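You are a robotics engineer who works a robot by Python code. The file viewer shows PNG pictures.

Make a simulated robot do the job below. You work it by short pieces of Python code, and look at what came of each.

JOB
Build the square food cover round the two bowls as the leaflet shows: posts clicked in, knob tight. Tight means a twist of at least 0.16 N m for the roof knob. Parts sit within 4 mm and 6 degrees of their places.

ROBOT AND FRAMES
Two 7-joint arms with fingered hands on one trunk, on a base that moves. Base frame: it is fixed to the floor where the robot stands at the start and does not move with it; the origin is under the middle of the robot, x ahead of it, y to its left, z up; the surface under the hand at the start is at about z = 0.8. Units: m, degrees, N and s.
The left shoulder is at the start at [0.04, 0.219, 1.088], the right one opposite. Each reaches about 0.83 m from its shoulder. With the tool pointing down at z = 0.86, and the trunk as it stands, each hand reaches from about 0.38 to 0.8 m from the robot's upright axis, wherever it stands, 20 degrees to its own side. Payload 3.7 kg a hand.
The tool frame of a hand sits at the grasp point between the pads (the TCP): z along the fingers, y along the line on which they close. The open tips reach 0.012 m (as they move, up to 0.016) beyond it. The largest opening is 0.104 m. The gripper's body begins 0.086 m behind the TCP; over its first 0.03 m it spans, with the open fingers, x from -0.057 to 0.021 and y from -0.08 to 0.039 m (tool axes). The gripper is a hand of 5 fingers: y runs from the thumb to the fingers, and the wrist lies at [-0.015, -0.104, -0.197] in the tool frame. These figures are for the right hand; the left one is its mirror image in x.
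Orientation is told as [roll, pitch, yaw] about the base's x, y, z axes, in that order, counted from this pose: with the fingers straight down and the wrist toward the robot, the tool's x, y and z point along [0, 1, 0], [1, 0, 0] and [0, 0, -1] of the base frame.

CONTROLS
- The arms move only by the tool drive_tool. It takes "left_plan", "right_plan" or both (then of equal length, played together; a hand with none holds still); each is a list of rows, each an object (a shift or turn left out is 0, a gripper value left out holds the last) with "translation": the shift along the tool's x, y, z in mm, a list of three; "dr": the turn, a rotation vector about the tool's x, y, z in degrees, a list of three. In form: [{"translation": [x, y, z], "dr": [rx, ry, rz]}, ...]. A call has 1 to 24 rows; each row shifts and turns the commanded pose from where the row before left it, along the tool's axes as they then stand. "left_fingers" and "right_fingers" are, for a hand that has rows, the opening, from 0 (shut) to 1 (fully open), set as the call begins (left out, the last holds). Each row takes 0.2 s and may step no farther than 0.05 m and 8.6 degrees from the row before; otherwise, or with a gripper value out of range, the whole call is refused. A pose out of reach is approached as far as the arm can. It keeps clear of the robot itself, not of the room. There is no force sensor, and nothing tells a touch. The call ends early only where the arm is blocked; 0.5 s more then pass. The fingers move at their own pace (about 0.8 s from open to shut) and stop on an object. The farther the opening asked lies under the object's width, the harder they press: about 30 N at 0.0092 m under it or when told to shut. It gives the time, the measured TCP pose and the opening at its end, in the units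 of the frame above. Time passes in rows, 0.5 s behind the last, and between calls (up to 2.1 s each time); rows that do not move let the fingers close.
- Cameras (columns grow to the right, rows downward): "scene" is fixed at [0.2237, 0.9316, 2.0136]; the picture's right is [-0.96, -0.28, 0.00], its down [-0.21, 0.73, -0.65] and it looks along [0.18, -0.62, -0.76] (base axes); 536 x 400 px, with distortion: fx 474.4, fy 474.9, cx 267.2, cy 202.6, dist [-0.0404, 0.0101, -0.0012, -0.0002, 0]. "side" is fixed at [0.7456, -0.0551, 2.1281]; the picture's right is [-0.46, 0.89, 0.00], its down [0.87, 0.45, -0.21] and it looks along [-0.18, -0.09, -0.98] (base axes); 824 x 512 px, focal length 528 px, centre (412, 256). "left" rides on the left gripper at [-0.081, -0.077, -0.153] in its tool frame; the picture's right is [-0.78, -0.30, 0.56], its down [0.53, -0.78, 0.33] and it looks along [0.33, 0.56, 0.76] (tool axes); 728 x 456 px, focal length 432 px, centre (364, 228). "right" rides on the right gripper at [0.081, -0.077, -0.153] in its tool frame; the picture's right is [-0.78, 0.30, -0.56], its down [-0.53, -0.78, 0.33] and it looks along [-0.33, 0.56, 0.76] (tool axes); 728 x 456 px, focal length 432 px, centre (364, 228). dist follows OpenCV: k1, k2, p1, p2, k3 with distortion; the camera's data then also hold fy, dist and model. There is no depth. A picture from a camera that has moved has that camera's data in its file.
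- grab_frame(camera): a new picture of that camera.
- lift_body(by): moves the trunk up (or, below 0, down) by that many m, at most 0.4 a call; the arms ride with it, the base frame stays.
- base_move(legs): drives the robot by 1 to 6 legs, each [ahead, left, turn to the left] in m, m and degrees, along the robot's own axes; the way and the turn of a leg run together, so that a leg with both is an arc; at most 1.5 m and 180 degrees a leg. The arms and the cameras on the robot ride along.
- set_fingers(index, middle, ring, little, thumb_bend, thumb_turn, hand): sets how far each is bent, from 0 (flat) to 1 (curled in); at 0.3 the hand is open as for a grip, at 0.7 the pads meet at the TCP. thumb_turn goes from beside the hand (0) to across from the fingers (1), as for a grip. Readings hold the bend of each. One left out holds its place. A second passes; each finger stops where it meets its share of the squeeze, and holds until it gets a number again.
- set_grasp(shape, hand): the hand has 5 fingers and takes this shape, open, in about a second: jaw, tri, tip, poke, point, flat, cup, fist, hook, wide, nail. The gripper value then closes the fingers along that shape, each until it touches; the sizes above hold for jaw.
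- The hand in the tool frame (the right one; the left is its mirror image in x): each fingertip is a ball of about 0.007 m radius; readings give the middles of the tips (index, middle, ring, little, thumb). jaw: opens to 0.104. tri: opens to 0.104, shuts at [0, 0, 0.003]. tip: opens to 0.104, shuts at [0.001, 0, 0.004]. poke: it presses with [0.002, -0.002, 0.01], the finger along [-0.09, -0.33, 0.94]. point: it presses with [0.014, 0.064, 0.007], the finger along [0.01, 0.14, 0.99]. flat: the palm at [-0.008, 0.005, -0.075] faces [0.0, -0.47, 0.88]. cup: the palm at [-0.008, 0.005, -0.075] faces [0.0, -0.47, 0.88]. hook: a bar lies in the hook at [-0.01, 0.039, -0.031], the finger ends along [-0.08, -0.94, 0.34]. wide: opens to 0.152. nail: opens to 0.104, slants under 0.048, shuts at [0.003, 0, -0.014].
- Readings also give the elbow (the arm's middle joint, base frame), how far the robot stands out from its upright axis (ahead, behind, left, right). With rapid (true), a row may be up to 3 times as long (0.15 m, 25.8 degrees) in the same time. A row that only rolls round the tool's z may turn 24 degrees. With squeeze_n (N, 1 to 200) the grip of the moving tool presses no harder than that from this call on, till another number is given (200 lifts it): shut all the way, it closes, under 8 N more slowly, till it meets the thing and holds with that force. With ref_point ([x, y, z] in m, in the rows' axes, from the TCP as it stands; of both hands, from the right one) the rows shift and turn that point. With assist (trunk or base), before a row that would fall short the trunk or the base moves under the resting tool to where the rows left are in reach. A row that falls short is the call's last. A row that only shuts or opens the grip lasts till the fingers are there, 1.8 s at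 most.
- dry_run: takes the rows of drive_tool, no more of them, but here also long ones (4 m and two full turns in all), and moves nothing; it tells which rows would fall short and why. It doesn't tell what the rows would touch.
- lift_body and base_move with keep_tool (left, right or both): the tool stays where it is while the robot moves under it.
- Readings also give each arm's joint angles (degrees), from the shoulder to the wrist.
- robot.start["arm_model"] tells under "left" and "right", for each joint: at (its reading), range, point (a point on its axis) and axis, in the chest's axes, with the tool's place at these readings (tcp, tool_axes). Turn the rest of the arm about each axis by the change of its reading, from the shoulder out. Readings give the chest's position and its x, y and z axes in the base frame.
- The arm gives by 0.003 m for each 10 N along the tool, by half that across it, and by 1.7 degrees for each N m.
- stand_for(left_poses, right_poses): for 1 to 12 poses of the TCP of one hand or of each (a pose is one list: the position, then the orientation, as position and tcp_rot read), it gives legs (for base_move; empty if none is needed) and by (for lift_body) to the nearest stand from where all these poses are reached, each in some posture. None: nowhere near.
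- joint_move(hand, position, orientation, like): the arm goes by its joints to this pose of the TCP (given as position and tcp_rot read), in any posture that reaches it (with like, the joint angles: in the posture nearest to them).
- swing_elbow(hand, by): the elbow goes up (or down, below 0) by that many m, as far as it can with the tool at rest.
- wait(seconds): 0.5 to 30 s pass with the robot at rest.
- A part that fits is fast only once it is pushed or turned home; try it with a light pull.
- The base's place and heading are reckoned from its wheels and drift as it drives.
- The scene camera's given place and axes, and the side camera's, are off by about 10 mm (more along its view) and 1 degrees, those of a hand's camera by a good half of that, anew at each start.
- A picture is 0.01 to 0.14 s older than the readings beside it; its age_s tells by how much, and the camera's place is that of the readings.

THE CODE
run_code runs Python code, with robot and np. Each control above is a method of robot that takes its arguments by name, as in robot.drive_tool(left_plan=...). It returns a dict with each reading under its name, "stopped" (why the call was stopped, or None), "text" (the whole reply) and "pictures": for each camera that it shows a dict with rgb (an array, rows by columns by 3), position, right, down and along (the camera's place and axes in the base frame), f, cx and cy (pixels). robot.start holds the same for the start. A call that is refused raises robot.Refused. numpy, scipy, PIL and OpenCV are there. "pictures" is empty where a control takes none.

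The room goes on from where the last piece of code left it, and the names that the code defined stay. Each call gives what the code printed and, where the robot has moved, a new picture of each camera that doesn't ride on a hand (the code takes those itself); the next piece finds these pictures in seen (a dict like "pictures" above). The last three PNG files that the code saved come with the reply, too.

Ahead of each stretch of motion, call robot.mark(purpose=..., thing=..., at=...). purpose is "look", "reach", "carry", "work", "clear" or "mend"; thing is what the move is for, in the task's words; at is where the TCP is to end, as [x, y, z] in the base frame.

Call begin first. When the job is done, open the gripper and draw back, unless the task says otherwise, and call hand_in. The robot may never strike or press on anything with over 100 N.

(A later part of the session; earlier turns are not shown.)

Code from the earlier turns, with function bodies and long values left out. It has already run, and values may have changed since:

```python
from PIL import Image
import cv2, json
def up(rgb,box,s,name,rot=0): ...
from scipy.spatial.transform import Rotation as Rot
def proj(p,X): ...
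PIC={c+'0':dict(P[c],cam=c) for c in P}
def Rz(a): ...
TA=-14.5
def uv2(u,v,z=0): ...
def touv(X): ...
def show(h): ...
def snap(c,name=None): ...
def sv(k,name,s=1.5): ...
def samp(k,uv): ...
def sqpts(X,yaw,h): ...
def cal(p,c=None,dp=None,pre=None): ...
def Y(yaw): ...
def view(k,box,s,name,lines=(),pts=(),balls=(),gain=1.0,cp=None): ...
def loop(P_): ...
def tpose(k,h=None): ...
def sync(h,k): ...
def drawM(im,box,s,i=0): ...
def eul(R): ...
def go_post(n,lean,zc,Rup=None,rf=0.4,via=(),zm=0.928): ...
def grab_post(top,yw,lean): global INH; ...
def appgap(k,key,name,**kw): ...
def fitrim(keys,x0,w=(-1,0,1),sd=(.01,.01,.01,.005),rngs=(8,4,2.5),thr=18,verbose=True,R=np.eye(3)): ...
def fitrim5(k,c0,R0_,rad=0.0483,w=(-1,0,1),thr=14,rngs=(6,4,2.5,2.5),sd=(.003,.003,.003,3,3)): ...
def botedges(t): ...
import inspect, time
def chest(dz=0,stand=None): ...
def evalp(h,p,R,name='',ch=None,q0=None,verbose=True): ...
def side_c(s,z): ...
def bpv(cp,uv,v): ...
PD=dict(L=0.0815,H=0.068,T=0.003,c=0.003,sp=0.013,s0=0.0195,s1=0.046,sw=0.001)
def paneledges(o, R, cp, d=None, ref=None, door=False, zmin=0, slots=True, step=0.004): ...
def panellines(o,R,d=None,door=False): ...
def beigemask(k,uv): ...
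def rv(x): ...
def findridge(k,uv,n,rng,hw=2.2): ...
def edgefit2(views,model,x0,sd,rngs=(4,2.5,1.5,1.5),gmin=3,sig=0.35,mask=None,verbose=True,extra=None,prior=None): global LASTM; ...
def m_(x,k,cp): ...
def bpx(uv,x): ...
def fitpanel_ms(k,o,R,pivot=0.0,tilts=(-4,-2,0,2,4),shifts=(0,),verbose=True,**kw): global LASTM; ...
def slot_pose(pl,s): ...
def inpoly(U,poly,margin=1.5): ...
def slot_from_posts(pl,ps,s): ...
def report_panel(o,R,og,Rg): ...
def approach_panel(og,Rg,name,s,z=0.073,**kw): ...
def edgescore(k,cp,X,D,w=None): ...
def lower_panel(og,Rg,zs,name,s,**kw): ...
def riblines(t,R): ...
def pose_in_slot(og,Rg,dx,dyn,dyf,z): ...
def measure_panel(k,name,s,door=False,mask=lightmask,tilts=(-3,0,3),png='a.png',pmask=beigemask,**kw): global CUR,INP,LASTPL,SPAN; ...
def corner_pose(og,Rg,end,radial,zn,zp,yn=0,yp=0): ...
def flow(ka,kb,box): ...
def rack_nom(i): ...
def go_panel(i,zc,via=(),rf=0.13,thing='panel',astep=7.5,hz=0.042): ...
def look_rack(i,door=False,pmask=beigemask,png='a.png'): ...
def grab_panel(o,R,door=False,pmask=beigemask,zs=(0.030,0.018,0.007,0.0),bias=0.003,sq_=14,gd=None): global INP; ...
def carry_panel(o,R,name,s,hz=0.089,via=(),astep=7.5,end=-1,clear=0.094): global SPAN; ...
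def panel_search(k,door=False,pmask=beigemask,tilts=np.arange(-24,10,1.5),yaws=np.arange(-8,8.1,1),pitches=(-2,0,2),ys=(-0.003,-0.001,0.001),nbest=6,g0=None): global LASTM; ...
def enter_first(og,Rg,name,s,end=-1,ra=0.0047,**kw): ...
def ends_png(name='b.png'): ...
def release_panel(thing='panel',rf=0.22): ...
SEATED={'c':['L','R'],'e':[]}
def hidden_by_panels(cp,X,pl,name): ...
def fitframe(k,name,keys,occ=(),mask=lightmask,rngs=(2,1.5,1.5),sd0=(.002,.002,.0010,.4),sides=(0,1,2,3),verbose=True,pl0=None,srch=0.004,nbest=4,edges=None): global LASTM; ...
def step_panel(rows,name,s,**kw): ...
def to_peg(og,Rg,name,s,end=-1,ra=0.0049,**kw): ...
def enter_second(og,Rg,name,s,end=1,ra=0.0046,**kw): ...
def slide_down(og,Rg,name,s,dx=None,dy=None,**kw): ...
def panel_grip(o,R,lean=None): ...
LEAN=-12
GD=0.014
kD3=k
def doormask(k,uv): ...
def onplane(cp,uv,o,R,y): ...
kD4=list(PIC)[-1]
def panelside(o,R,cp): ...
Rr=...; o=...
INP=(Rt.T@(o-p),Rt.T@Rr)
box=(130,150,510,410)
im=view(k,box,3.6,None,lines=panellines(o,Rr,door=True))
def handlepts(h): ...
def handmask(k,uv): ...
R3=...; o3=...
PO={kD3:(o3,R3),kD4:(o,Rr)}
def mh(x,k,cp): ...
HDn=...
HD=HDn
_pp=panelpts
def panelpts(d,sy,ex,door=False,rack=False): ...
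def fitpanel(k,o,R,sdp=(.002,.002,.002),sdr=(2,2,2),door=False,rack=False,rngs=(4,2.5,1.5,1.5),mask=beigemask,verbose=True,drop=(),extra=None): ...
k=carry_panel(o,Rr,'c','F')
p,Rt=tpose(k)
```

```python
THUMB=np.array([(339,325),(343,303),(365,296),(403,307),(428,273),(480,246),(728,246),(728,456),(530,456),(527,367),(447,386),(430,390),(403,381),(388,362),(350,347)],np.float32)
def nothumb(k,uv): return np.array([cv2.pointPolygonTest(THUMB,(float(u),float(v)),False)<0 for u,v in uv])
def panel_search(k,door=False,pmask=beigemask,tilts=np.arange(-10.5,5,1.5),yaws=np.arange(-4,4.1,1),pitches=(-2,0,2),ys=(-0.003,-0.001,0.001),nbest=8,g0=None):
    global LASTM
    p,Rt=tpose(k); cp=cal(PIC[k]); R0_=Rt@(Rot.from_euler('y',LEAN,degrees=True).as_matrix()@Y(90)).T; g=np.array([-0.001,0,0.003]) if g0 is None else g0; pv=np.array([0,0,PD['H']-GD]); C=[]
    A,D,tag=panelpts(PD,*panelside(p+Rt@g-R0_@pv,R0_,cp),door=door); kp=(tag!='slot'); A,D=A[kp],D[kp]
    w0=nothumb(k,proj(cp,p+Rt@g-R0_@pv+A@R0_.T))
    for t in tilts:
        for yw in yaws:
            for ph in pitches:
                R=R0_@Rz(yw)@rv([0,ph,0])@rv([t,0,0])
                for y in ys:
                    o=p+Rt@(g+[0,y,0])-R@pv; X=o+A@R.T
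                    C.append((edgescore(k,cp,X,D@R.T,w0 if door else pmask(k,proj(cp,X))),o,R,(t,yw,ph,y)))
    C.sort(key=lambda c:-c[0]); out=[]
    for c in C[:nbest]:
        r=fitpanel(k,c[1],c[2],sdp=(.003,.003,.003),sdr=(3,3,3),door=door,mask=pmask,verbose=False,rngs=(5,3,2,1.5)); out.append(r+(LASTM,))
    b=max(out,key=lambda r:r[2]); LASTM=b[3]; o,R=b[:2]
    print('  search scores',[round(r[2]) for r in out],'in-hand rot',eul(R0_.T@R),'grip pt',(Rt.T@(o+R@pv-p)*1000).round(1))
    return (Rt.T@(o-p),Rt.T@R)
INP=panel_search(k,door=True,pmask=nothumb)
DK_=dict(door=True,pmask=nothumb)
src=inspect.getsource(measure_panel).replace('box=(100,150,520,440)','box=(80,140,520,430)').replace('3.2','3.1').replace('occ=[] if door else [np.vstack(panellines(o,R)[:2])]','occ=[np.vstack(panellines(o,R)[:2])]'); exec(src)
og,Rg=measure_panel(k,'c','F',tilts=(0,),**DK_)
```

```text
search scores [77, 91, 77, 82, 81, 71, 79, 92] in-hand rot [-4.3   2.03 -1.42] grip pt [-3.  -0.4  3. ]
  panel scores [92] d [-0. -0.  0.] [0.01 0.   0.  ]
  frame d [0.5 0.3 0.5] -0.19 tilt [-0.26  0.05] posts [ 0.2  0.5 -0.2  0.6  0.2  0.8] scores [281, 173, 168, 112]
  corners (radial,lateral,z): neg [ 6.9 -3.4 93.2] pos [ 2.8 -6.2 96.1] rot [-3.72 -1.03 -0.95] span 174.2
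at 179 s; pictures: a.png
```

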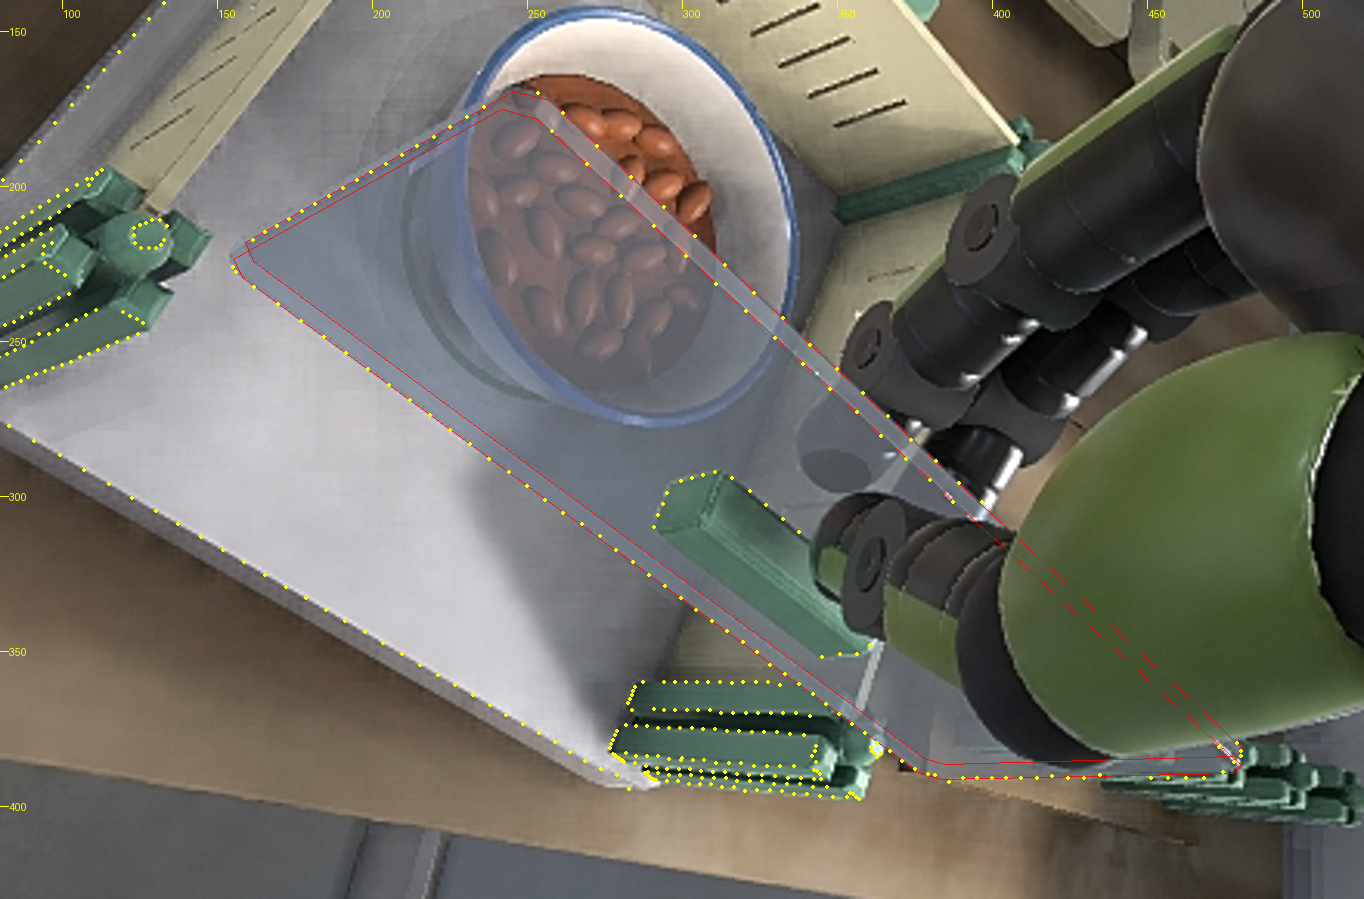

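```python
og,Rg=to_peg(og,Rg,'c','F',**DK_); ends_png(); show('right')
```

```text
right 4 rows; meas-cmd mm [ 1.1  0.4 -1.9] deg [0.   0.06 0.03] gap 0.0005 elbow [ 0.449 -0.215  1.274]
  lag [ 2.   0.8 -1.4]
  panel scores [42, 94, 74] d [ 0.1  0.4 -0.3] [0.17 0.28 0.69]
  frame d [ 1.3  0.6 -0.4] 0.0 tilt [-0.37 -0.09] posts [ 0.2  0.2 -0.8  1.   0.4  0.7] scores [287, 183, 150, 136]
  corners (radial,lateral,z): neg [ 4.2  0.7 72.5] pos [ 6.2  1.9 80.9] rot [ 0.08 -2.93  0.42] span 174.7
right t 180.6 pos [ 0.5181 -0.1565  0.9531] uv [ 0.5408 -0.0218  0.9531] rpy [-17.3, -4.1, -27.4] gap 0.0005 
   q [113.1, 31.1, -121.9, 134.7, 59.3, -94.4, 112.7] elbow uv [ 0.4489 -0.2146  1.2739] chest z 1.1716
   bend [0.7, 0.71, 1.0, 1.0, 0.7, 1.0] tips [[7.7, 5.3, 3.8], [-9.6, 4.9, 2.9], [-26.2, -4.3, -66.2], [-37.1, -5.7, -70.9], [-1.3, -6.9, 2.0]]
at 181 s; pictures: scene, side, a.png, b.png
```

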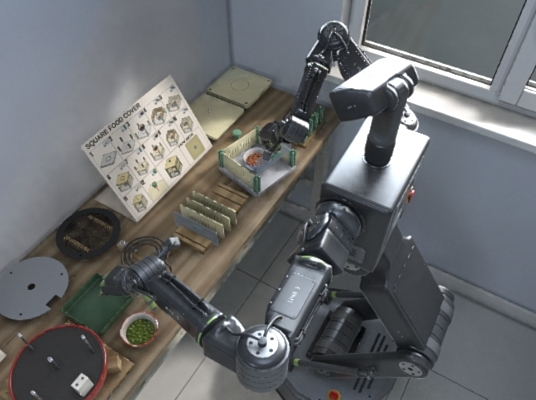

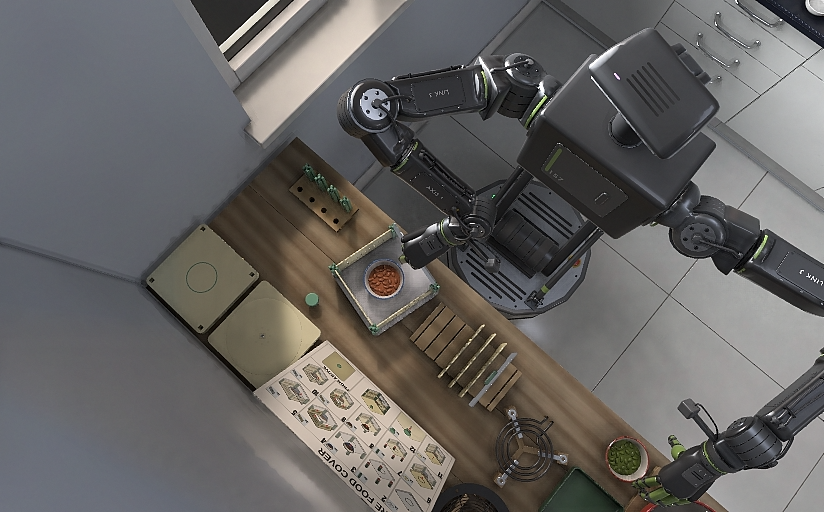

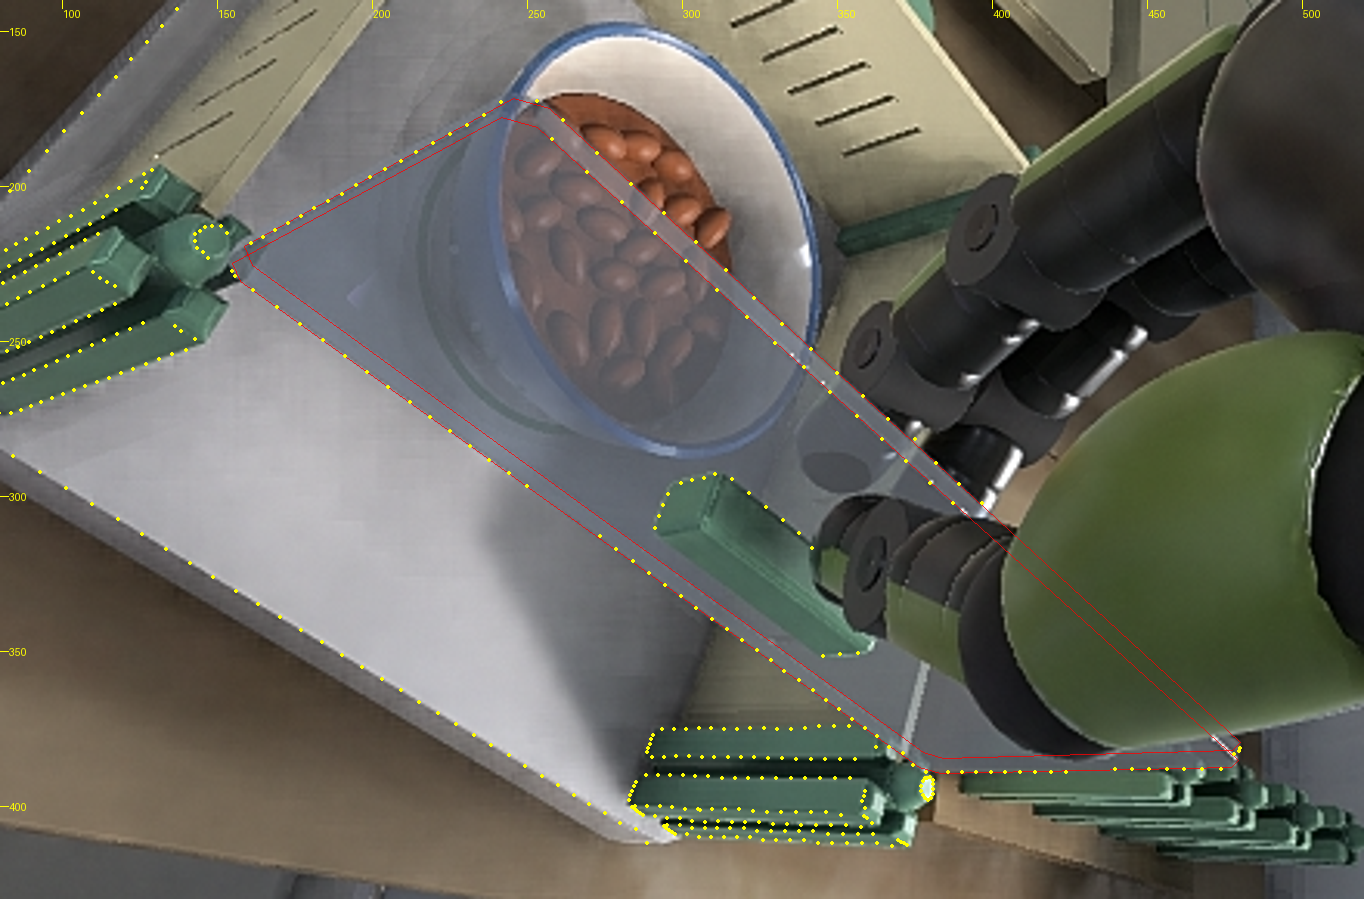

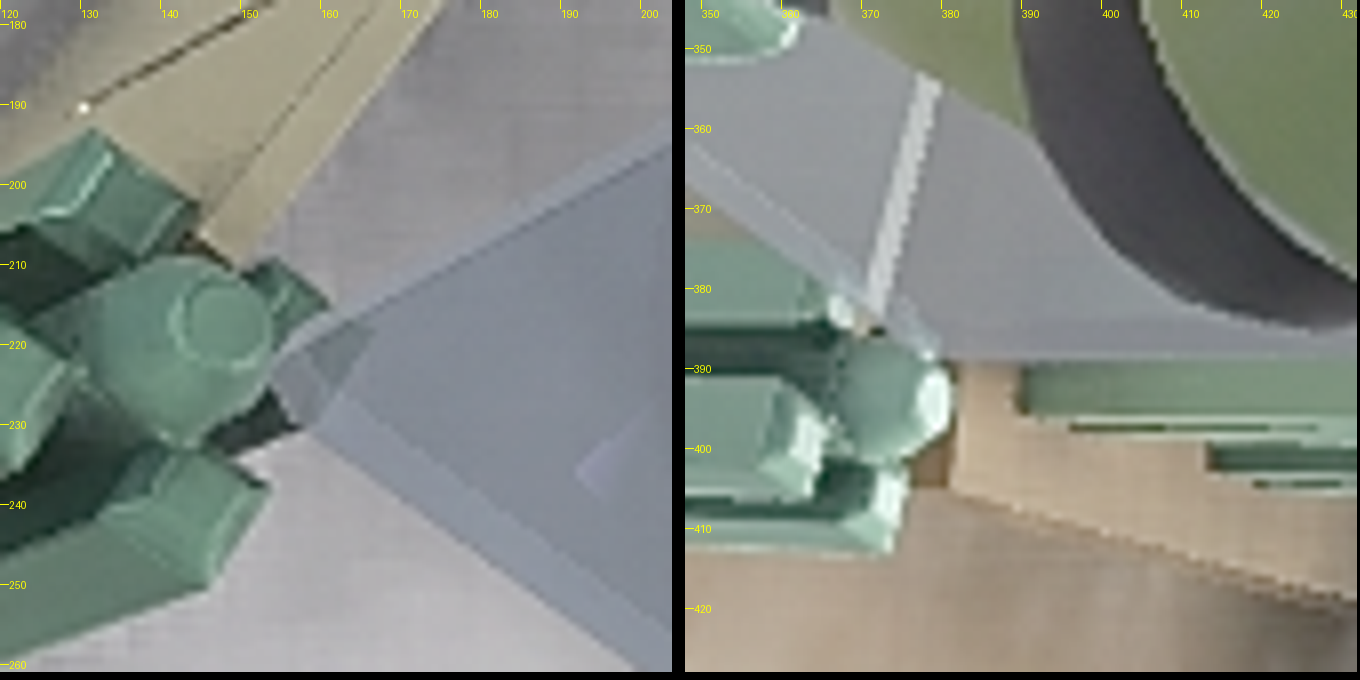

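```python
og,Rg=enter_first(og,Rg,'c','F',**DK_); ends_png()
```

```text
right 4 rows; meas-cmd mm [-1.9 -0.4 -0.9] deg [-0.09 -0.28  0.03] gap 0.0005 elbow [ 0.453 -0.212  1.266]
  lag [-1.3 -1.5 -1.1]
  panel scores [53, 96, 78] d [ 0.2  0.1 -0.4] [-0.11 -0.07 -0.02]
  frame d [-0.2 -1.3 -0.8] -0.18 tilt [-0.51 -0.03] posts [-0.1  0.7 -0.7  0.6  0.4  0.9] scores [275, 179, 156, 137]
  corners (radial,lateral,z): neg [ 5.8 -0.5 62.2] pos [ 4.5  0.4 71.7] rot [ 0.22 -3.3   0.3 ] span 174.6
at 182 s; pictures: scene, side, a.png, b.png
```

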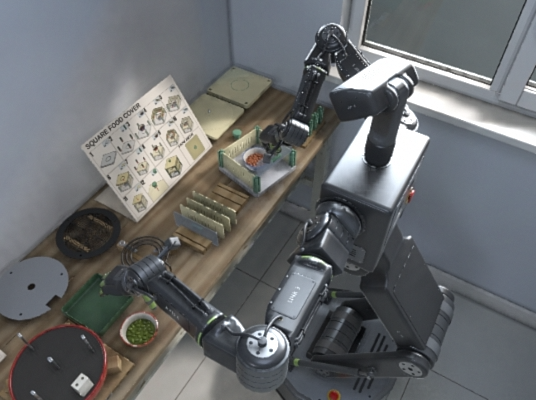

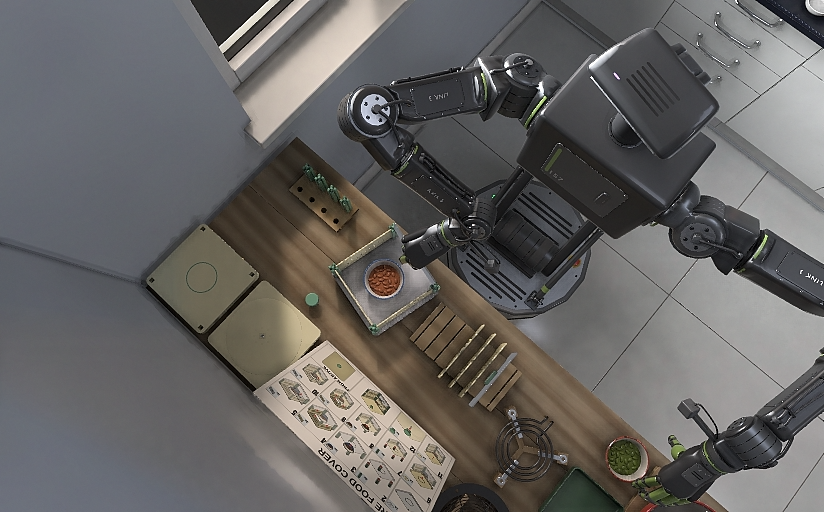

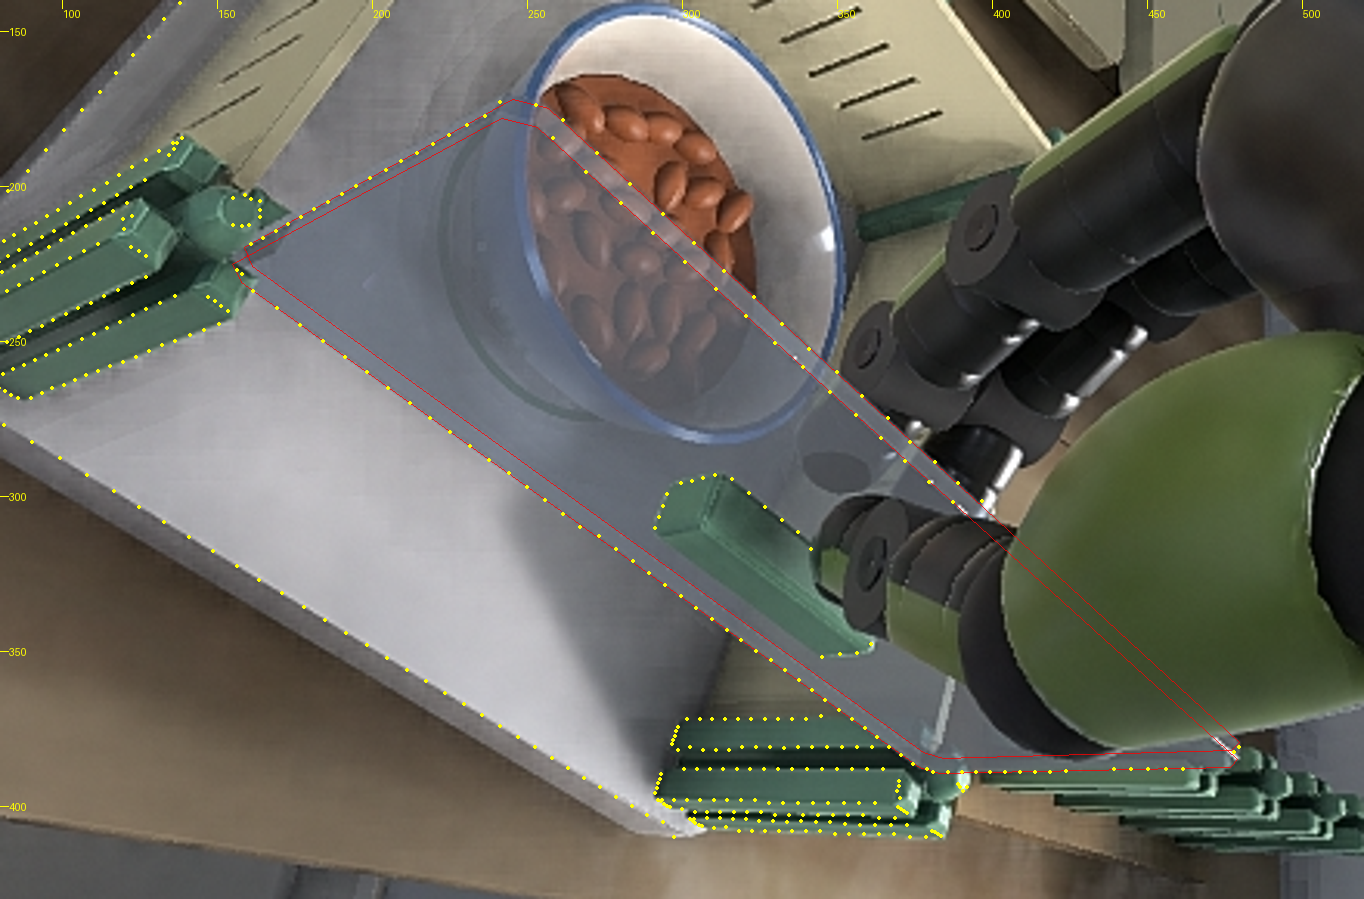

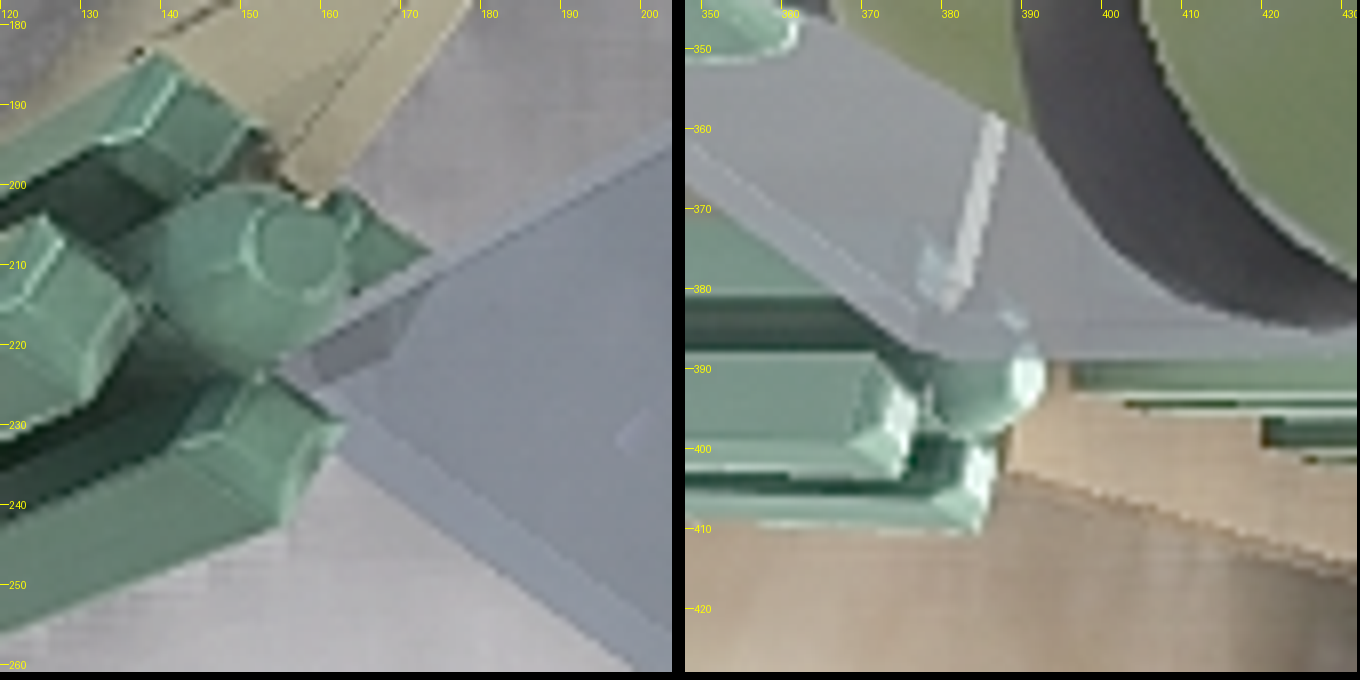

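```python
og,Rg=enter_second(og,Rg,'c','F',**DK_); ends_png()
```

```text
right 3 rows; meas-cmd mm [-0.6  2.3 -0.2] deg [0.12 0.13 0.03] gap 0.0005 elbow [ 0.45  -0.224  1.258]
  lag [-0.1  0.8 -0.7]
  panel scores [46, 87, 76] d [ 0.1 -0.  -0. ] [-0.05 -0.06  0.26]
  frame d [-0.2 -0.3 -1. ] -0.03 tilt [-0.43  0.02] posts [-0.6  0.9 -0.3  0.8  0.4  1.5] scores [270, 183, 153, 110]
  corners (radial,lateral,z): neg [ 5.4 -0.9 58.5] pos [ 5.5 -0.3 58.3] rot [-0.16  0.1   0.2 ] span 175.5
at 183 s; pictures: scene, side, a.png, b.png
```

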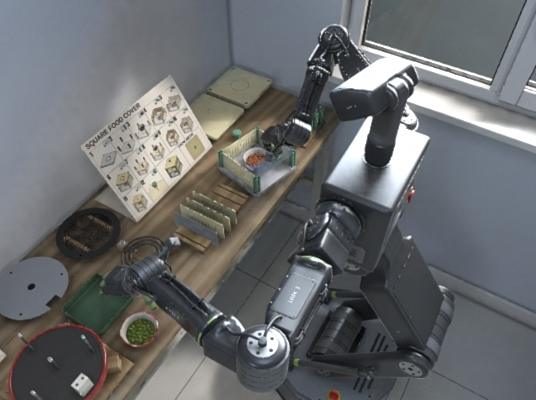

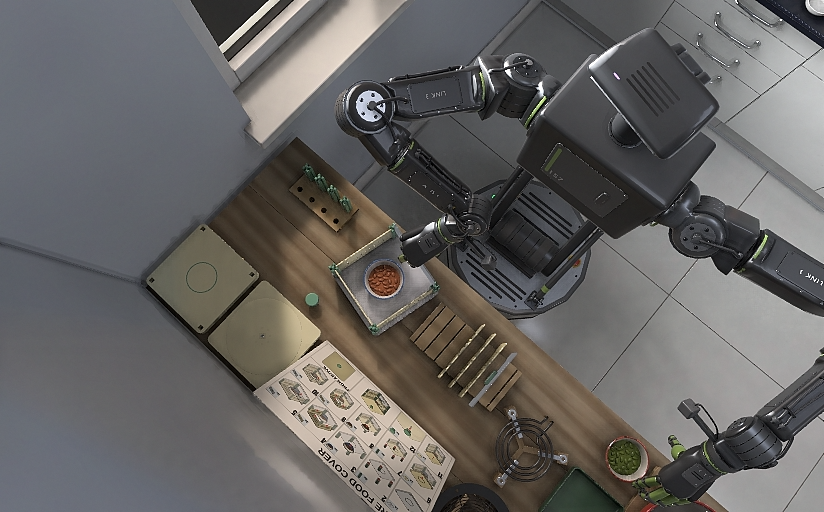

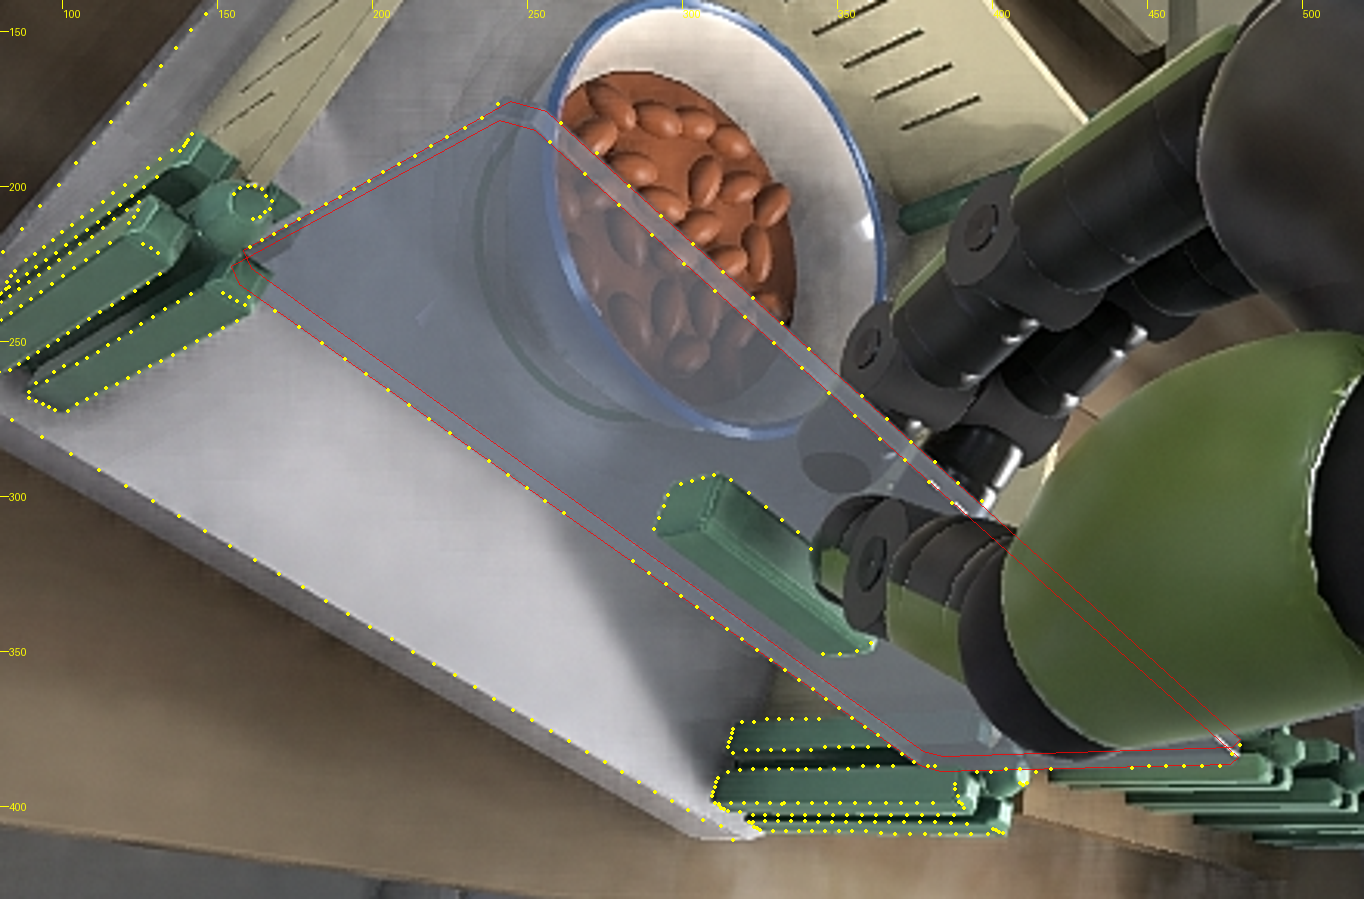

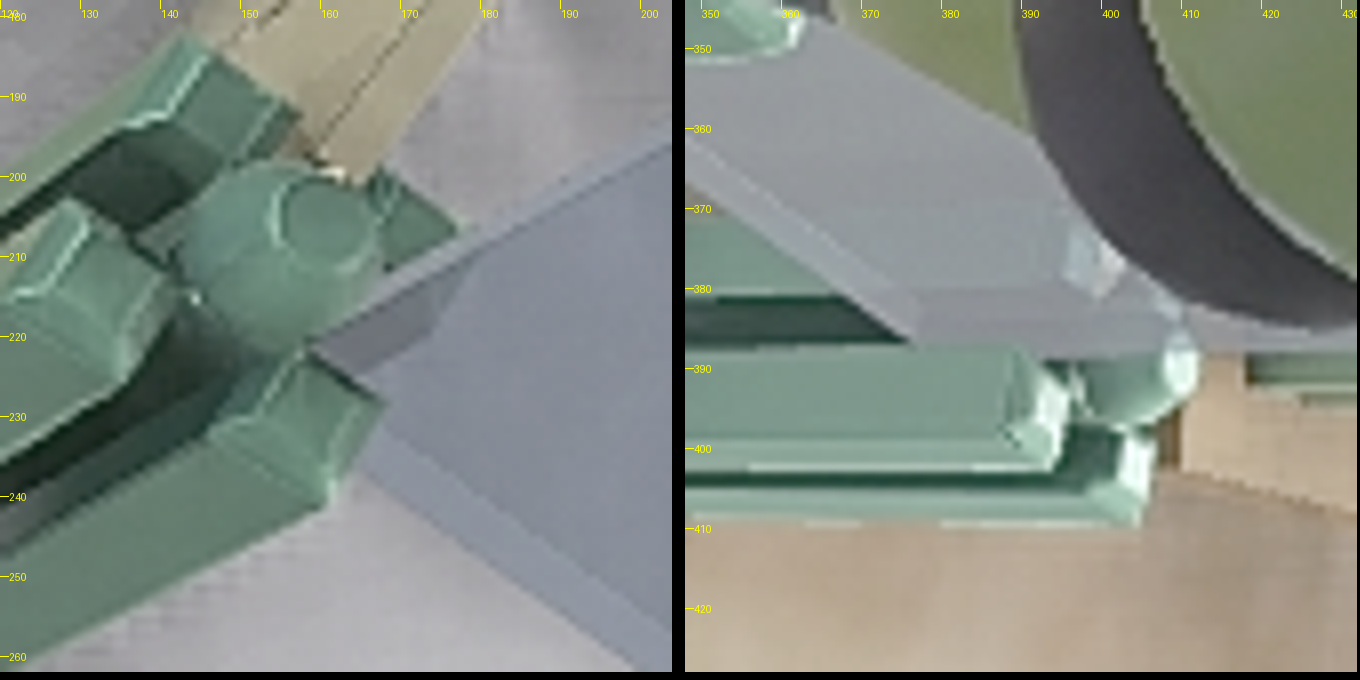

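```python
k=slide_down(og,Rg,'c','F'); show('right'); kF=k
```

```text
right 6 rows; meas-cmd mm [-0.8  1.   1.5] deg [0.09 0.2  0.24] gap 0.0001 elbow [ 0.466 -0.21   1.22 ]
  lag [-1.2  0.5  0.7] panel bottom by hand pose -0.8
right t 184.3 pos [ 0.5146 -0.1581  0.8781] uv [ 0.5378 -0.0242  0.8781] rpy [-14.3, -4.0, -28.4] gap 0.0001 
   q [101.9, 30.2, -128.6, 132.2, 45.3, -91.9, 120.8] elbow uv [ 0.4655 -0.2101  1.2198] chest z 1.1721
   bend [0.7, 0.71, 1.0, 1.0, 0.7, 1.0] tips [[7.7, 5.3, 3.8], [-10.0, 5.9, 3.0], [-26.2, -4.3, -66.2], [-37.1, -5.7, -70.9], [-1.3, -6.9, 2.0]]
at 184 s; pictures: scene, side, a.png
```

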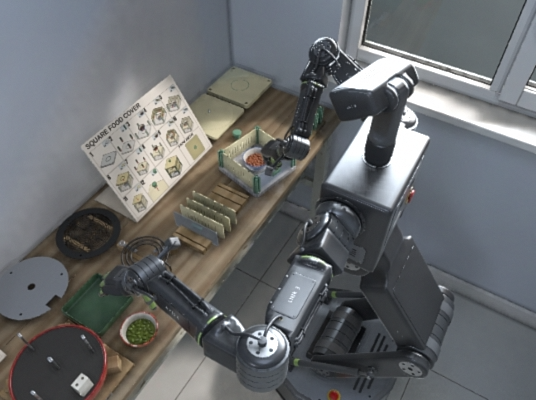

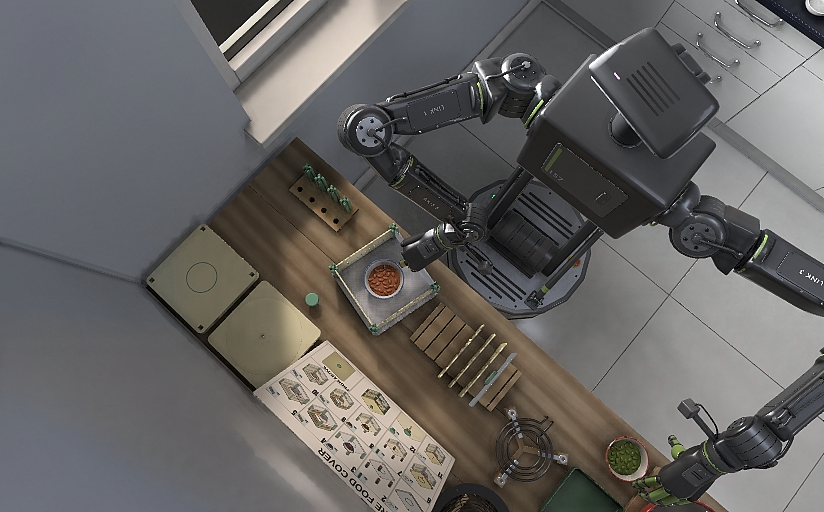

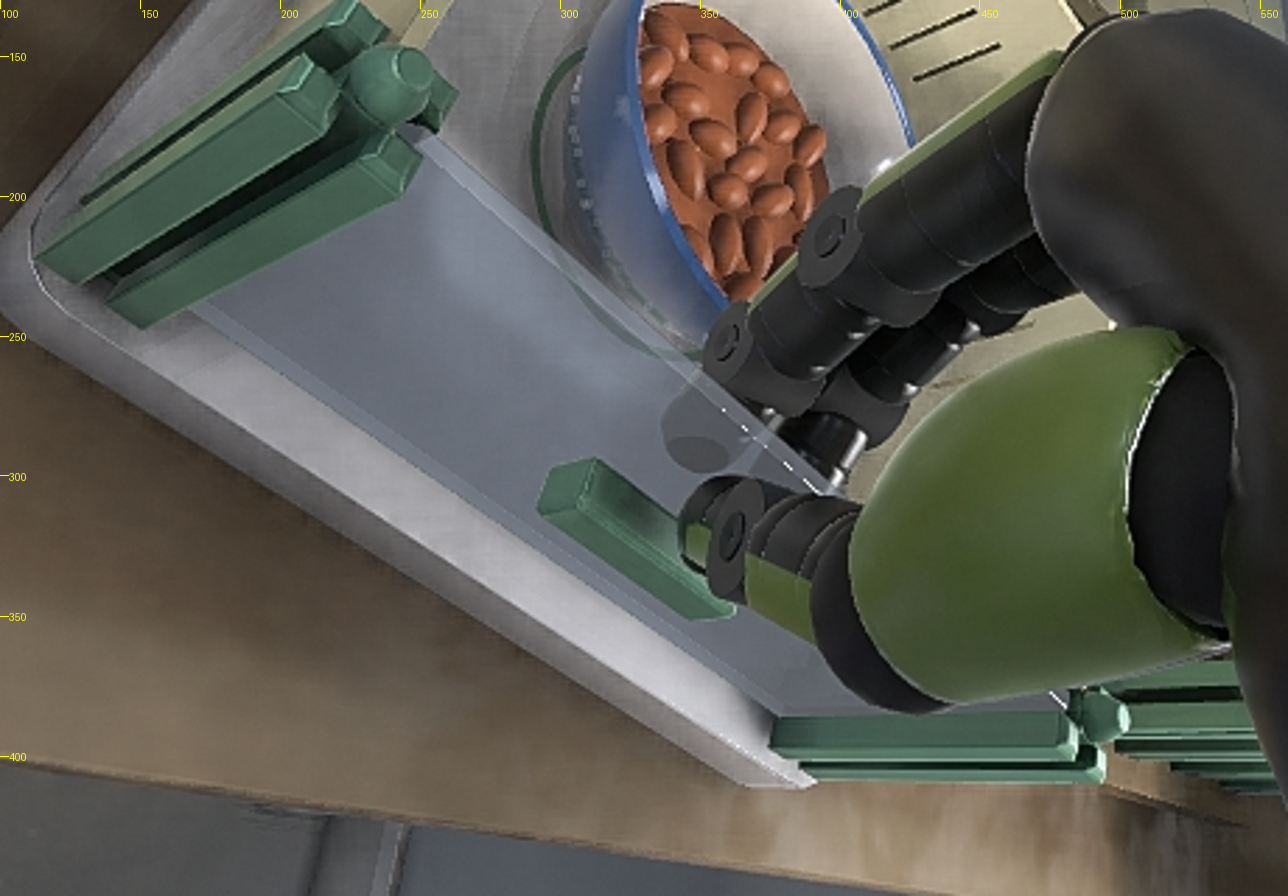

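```python
SEATED['c'].append('F')
cand=[]
for kk,p_ in PIC.items():
    if p_['cam']!='right': continue
    c_=cal(p_); X=np.array([uv2(0.816,v,0.815) for v in (-0.47,-0.39,-0.31)]); U=proj(c_,X); d=X[1]-c_['position']
    if d@c_['along']>0 and ((U[:,0]>0)&(U[:,0]<728)&(U[:,1]>0)&(U[:,1]<456)).all():
        du=touv(d); cand.append((round(float(np.degrees(np.arctan2(-du[2],du[0]))),1),kk,U[1].round().tolist(),round(float(np.linalg.norm(d)),2)))
cand.sort(); print(cand)
```

```text
[(28.7, 'right29', [530.0, 152.0], 0.57), (28.8, 'right130', [523.0, 189.0], 0.63), (29.2, 'right30', [532.0, 154.0], 0.57), (30.0, 'right39', [531.0, 130.0], 0.57), (30.1, 'right28', [527.0, 157.0], 0.57), (30.6, 'right38', [531.0, 125.0], 0.57), (30.6, 'right40', [531.0, 130.0], 0.57), (30.8, 'right31', [521.0, 160.0], 0.57), (30.9, 'right35', [523.0, 162.0], 0.57), (31.2, 'right60', [590.0, 238.0], 0.67), (31.9, 'right61', [587.0, 239.0], 0.67), (32.2, 'right33', [525.0, 172.0], 0.55), (33.2, 'right36', [563.0, 109.0], 0.56), (33.2, 'right37', [565.0, 111.0], 0.56), (33.3, 'right27', [542.0, 156.0], 0.57), (33.6, 'right59', [571.0, 212.0], 0.68), (33.7, 'right13', [523.0, 173.0], 0.43), (33.8, 'right12', [522.0, 172.0], 0.43), (34.0, 'right25', [487.0, 143.0], 0.41), (34.0, 'right26', [487.0, 143.0], 0.41), (34.0, 'right43', [457.0, 112.0], 0.4), (34.2, 'right44', [456.0, 114.0], 0.4), (36.0, 'right129', [484.0, 201.0], 0.65), (36.1, 'right128', [466.0, 207.0], 0.66), (36.3, 'right58', [567.0, 203.0], 0.68), (37.1, 'right54', [370.0, 90.0], 0.4), (37.4, 'right127', [463.0, 212.0], 0.66), (37.9, 'right78', [634.0, 212.0], 0.54), (38.3, 'right74', [631.0, 213.0], 0.54), (38.3, 'right76', [631.0, 213.0], 0.54), (38.6, 'right10', [487.0, 187.0], 0.45), (38.6, 'right11', [486.0, 186.0], 0.45),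 (39.1, 'right24', [453.0, 164.0], 0.44), (39.1, 'right41', [419.0, 138.0], 0.42), (39.4, 'right73', [614.0, 217.0], 0.55), (40.9, 'right126', [472.0, 198.0], 0.66), (42.0, 'right65', [544.0, 238.0], 0.34), (42.7, 'right66', [544.0, 244.0], 0.34), (44.1, 'right0', [404.0, 198.0], 0.63), (45.1, 'right70', [391.0, 65.0], 0.3), (45.3, 'right71', [391.0, 64.0], 0.3), (49.0, 'rightA', [373.0, 217.0], 0.68), (49.4, 'right121', [589.0, 288.0], 0.51), (49.4, 'right19', [453.0, 162.0], 0.46), (49.4, 'rightD', [411.0, 223.0], 0.52), (49.5, 'rightC', [413.0, 222.0], 0.52), (49.8, 'right20', [454.0, 161.0], 0.46), (49.8, 'right72', [366.0, 92.0], 0.32), (50.0, 'right122', [589.0, 290.0], 0.51), (50.0, 'right22', [456.0, 162.0], 0.46), (50.1, 'right18', [453.0, 162.0], 0.46), (50.1, 'right21', [451.0, 162.0], 0.46), (51.2, 'right17', [451.0, 167.0], 0.46), (53.0, 'right16', [446.0, 176.0], 0.47), (53.5, 'right63', [461.0, 269.0], 0.39), (53.8, 'right53', [626.0, 312.0], 0.57), (53.8, 'right69', [341.0, 117.0], 0.34), (53.9, 'rightB', [307.0, 189.0], 0.64), (54.1, 'right48', [621.0, 312.0], 0.57), (54.1, 'right51', [621.0, 312.0], 0.57), (54.5, 'right47', [619.0, 312.0], 0.57), (54.5, 'right49', [619.0, 311.0], 0.57), (56.7, 'right46', [615.0, 321.0], 0.58), (56.8, 'right120', [532.0, 305.0], 0.53), (57.8, 'right14', [471.0, 182.0], 0.47), (58.1, 'right119', [514.0, 307.0], 0.54), (58.3, 'right45', [616.0, 336.0], 0.57), (58.5, 'right118', [509.0, 313.0], 0.55), (61.1, 'right117', [510.0, 307.0], 0.55)]
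at 184 s; pictures: none, as the robot has not moved
```

```python
def decklines(pl,th=0.019):
    return [loop(sqpts(np.array(pl[:3]),pl[3],0.1)),(loop(sqpts(np.array(pl[:3])-[0,0,th],pl[3],0.1)),(255,255,0,160))]
ims=[]
for kk in ('right70','right25','right43','right12'):
    u,v=proj(cal(PIC[kk]),uv2(0.83,-0.36,0.82)); ims.append(view(kk,(u-110,max(0,v-85),u+110,max(0,v-85)+170),3.2,None,gain=1.7))
o_=Image.new('RGB',(1420,1100))
for i,im in enumerate(ims): o_.paste(im,((i%2)*710,(i//2)*550))
o_.save('a.png')
ks=snap('side'); up(PIC[ks]['rgb'],(130,200,350,400),5.5,'b.png')
kc=snap('scene'); up(PIC[kc]['rgb'],(180,50,340,190),8,'c.png')
```

```text
at 184 s; pictures: a.png, b.png, c.png
```

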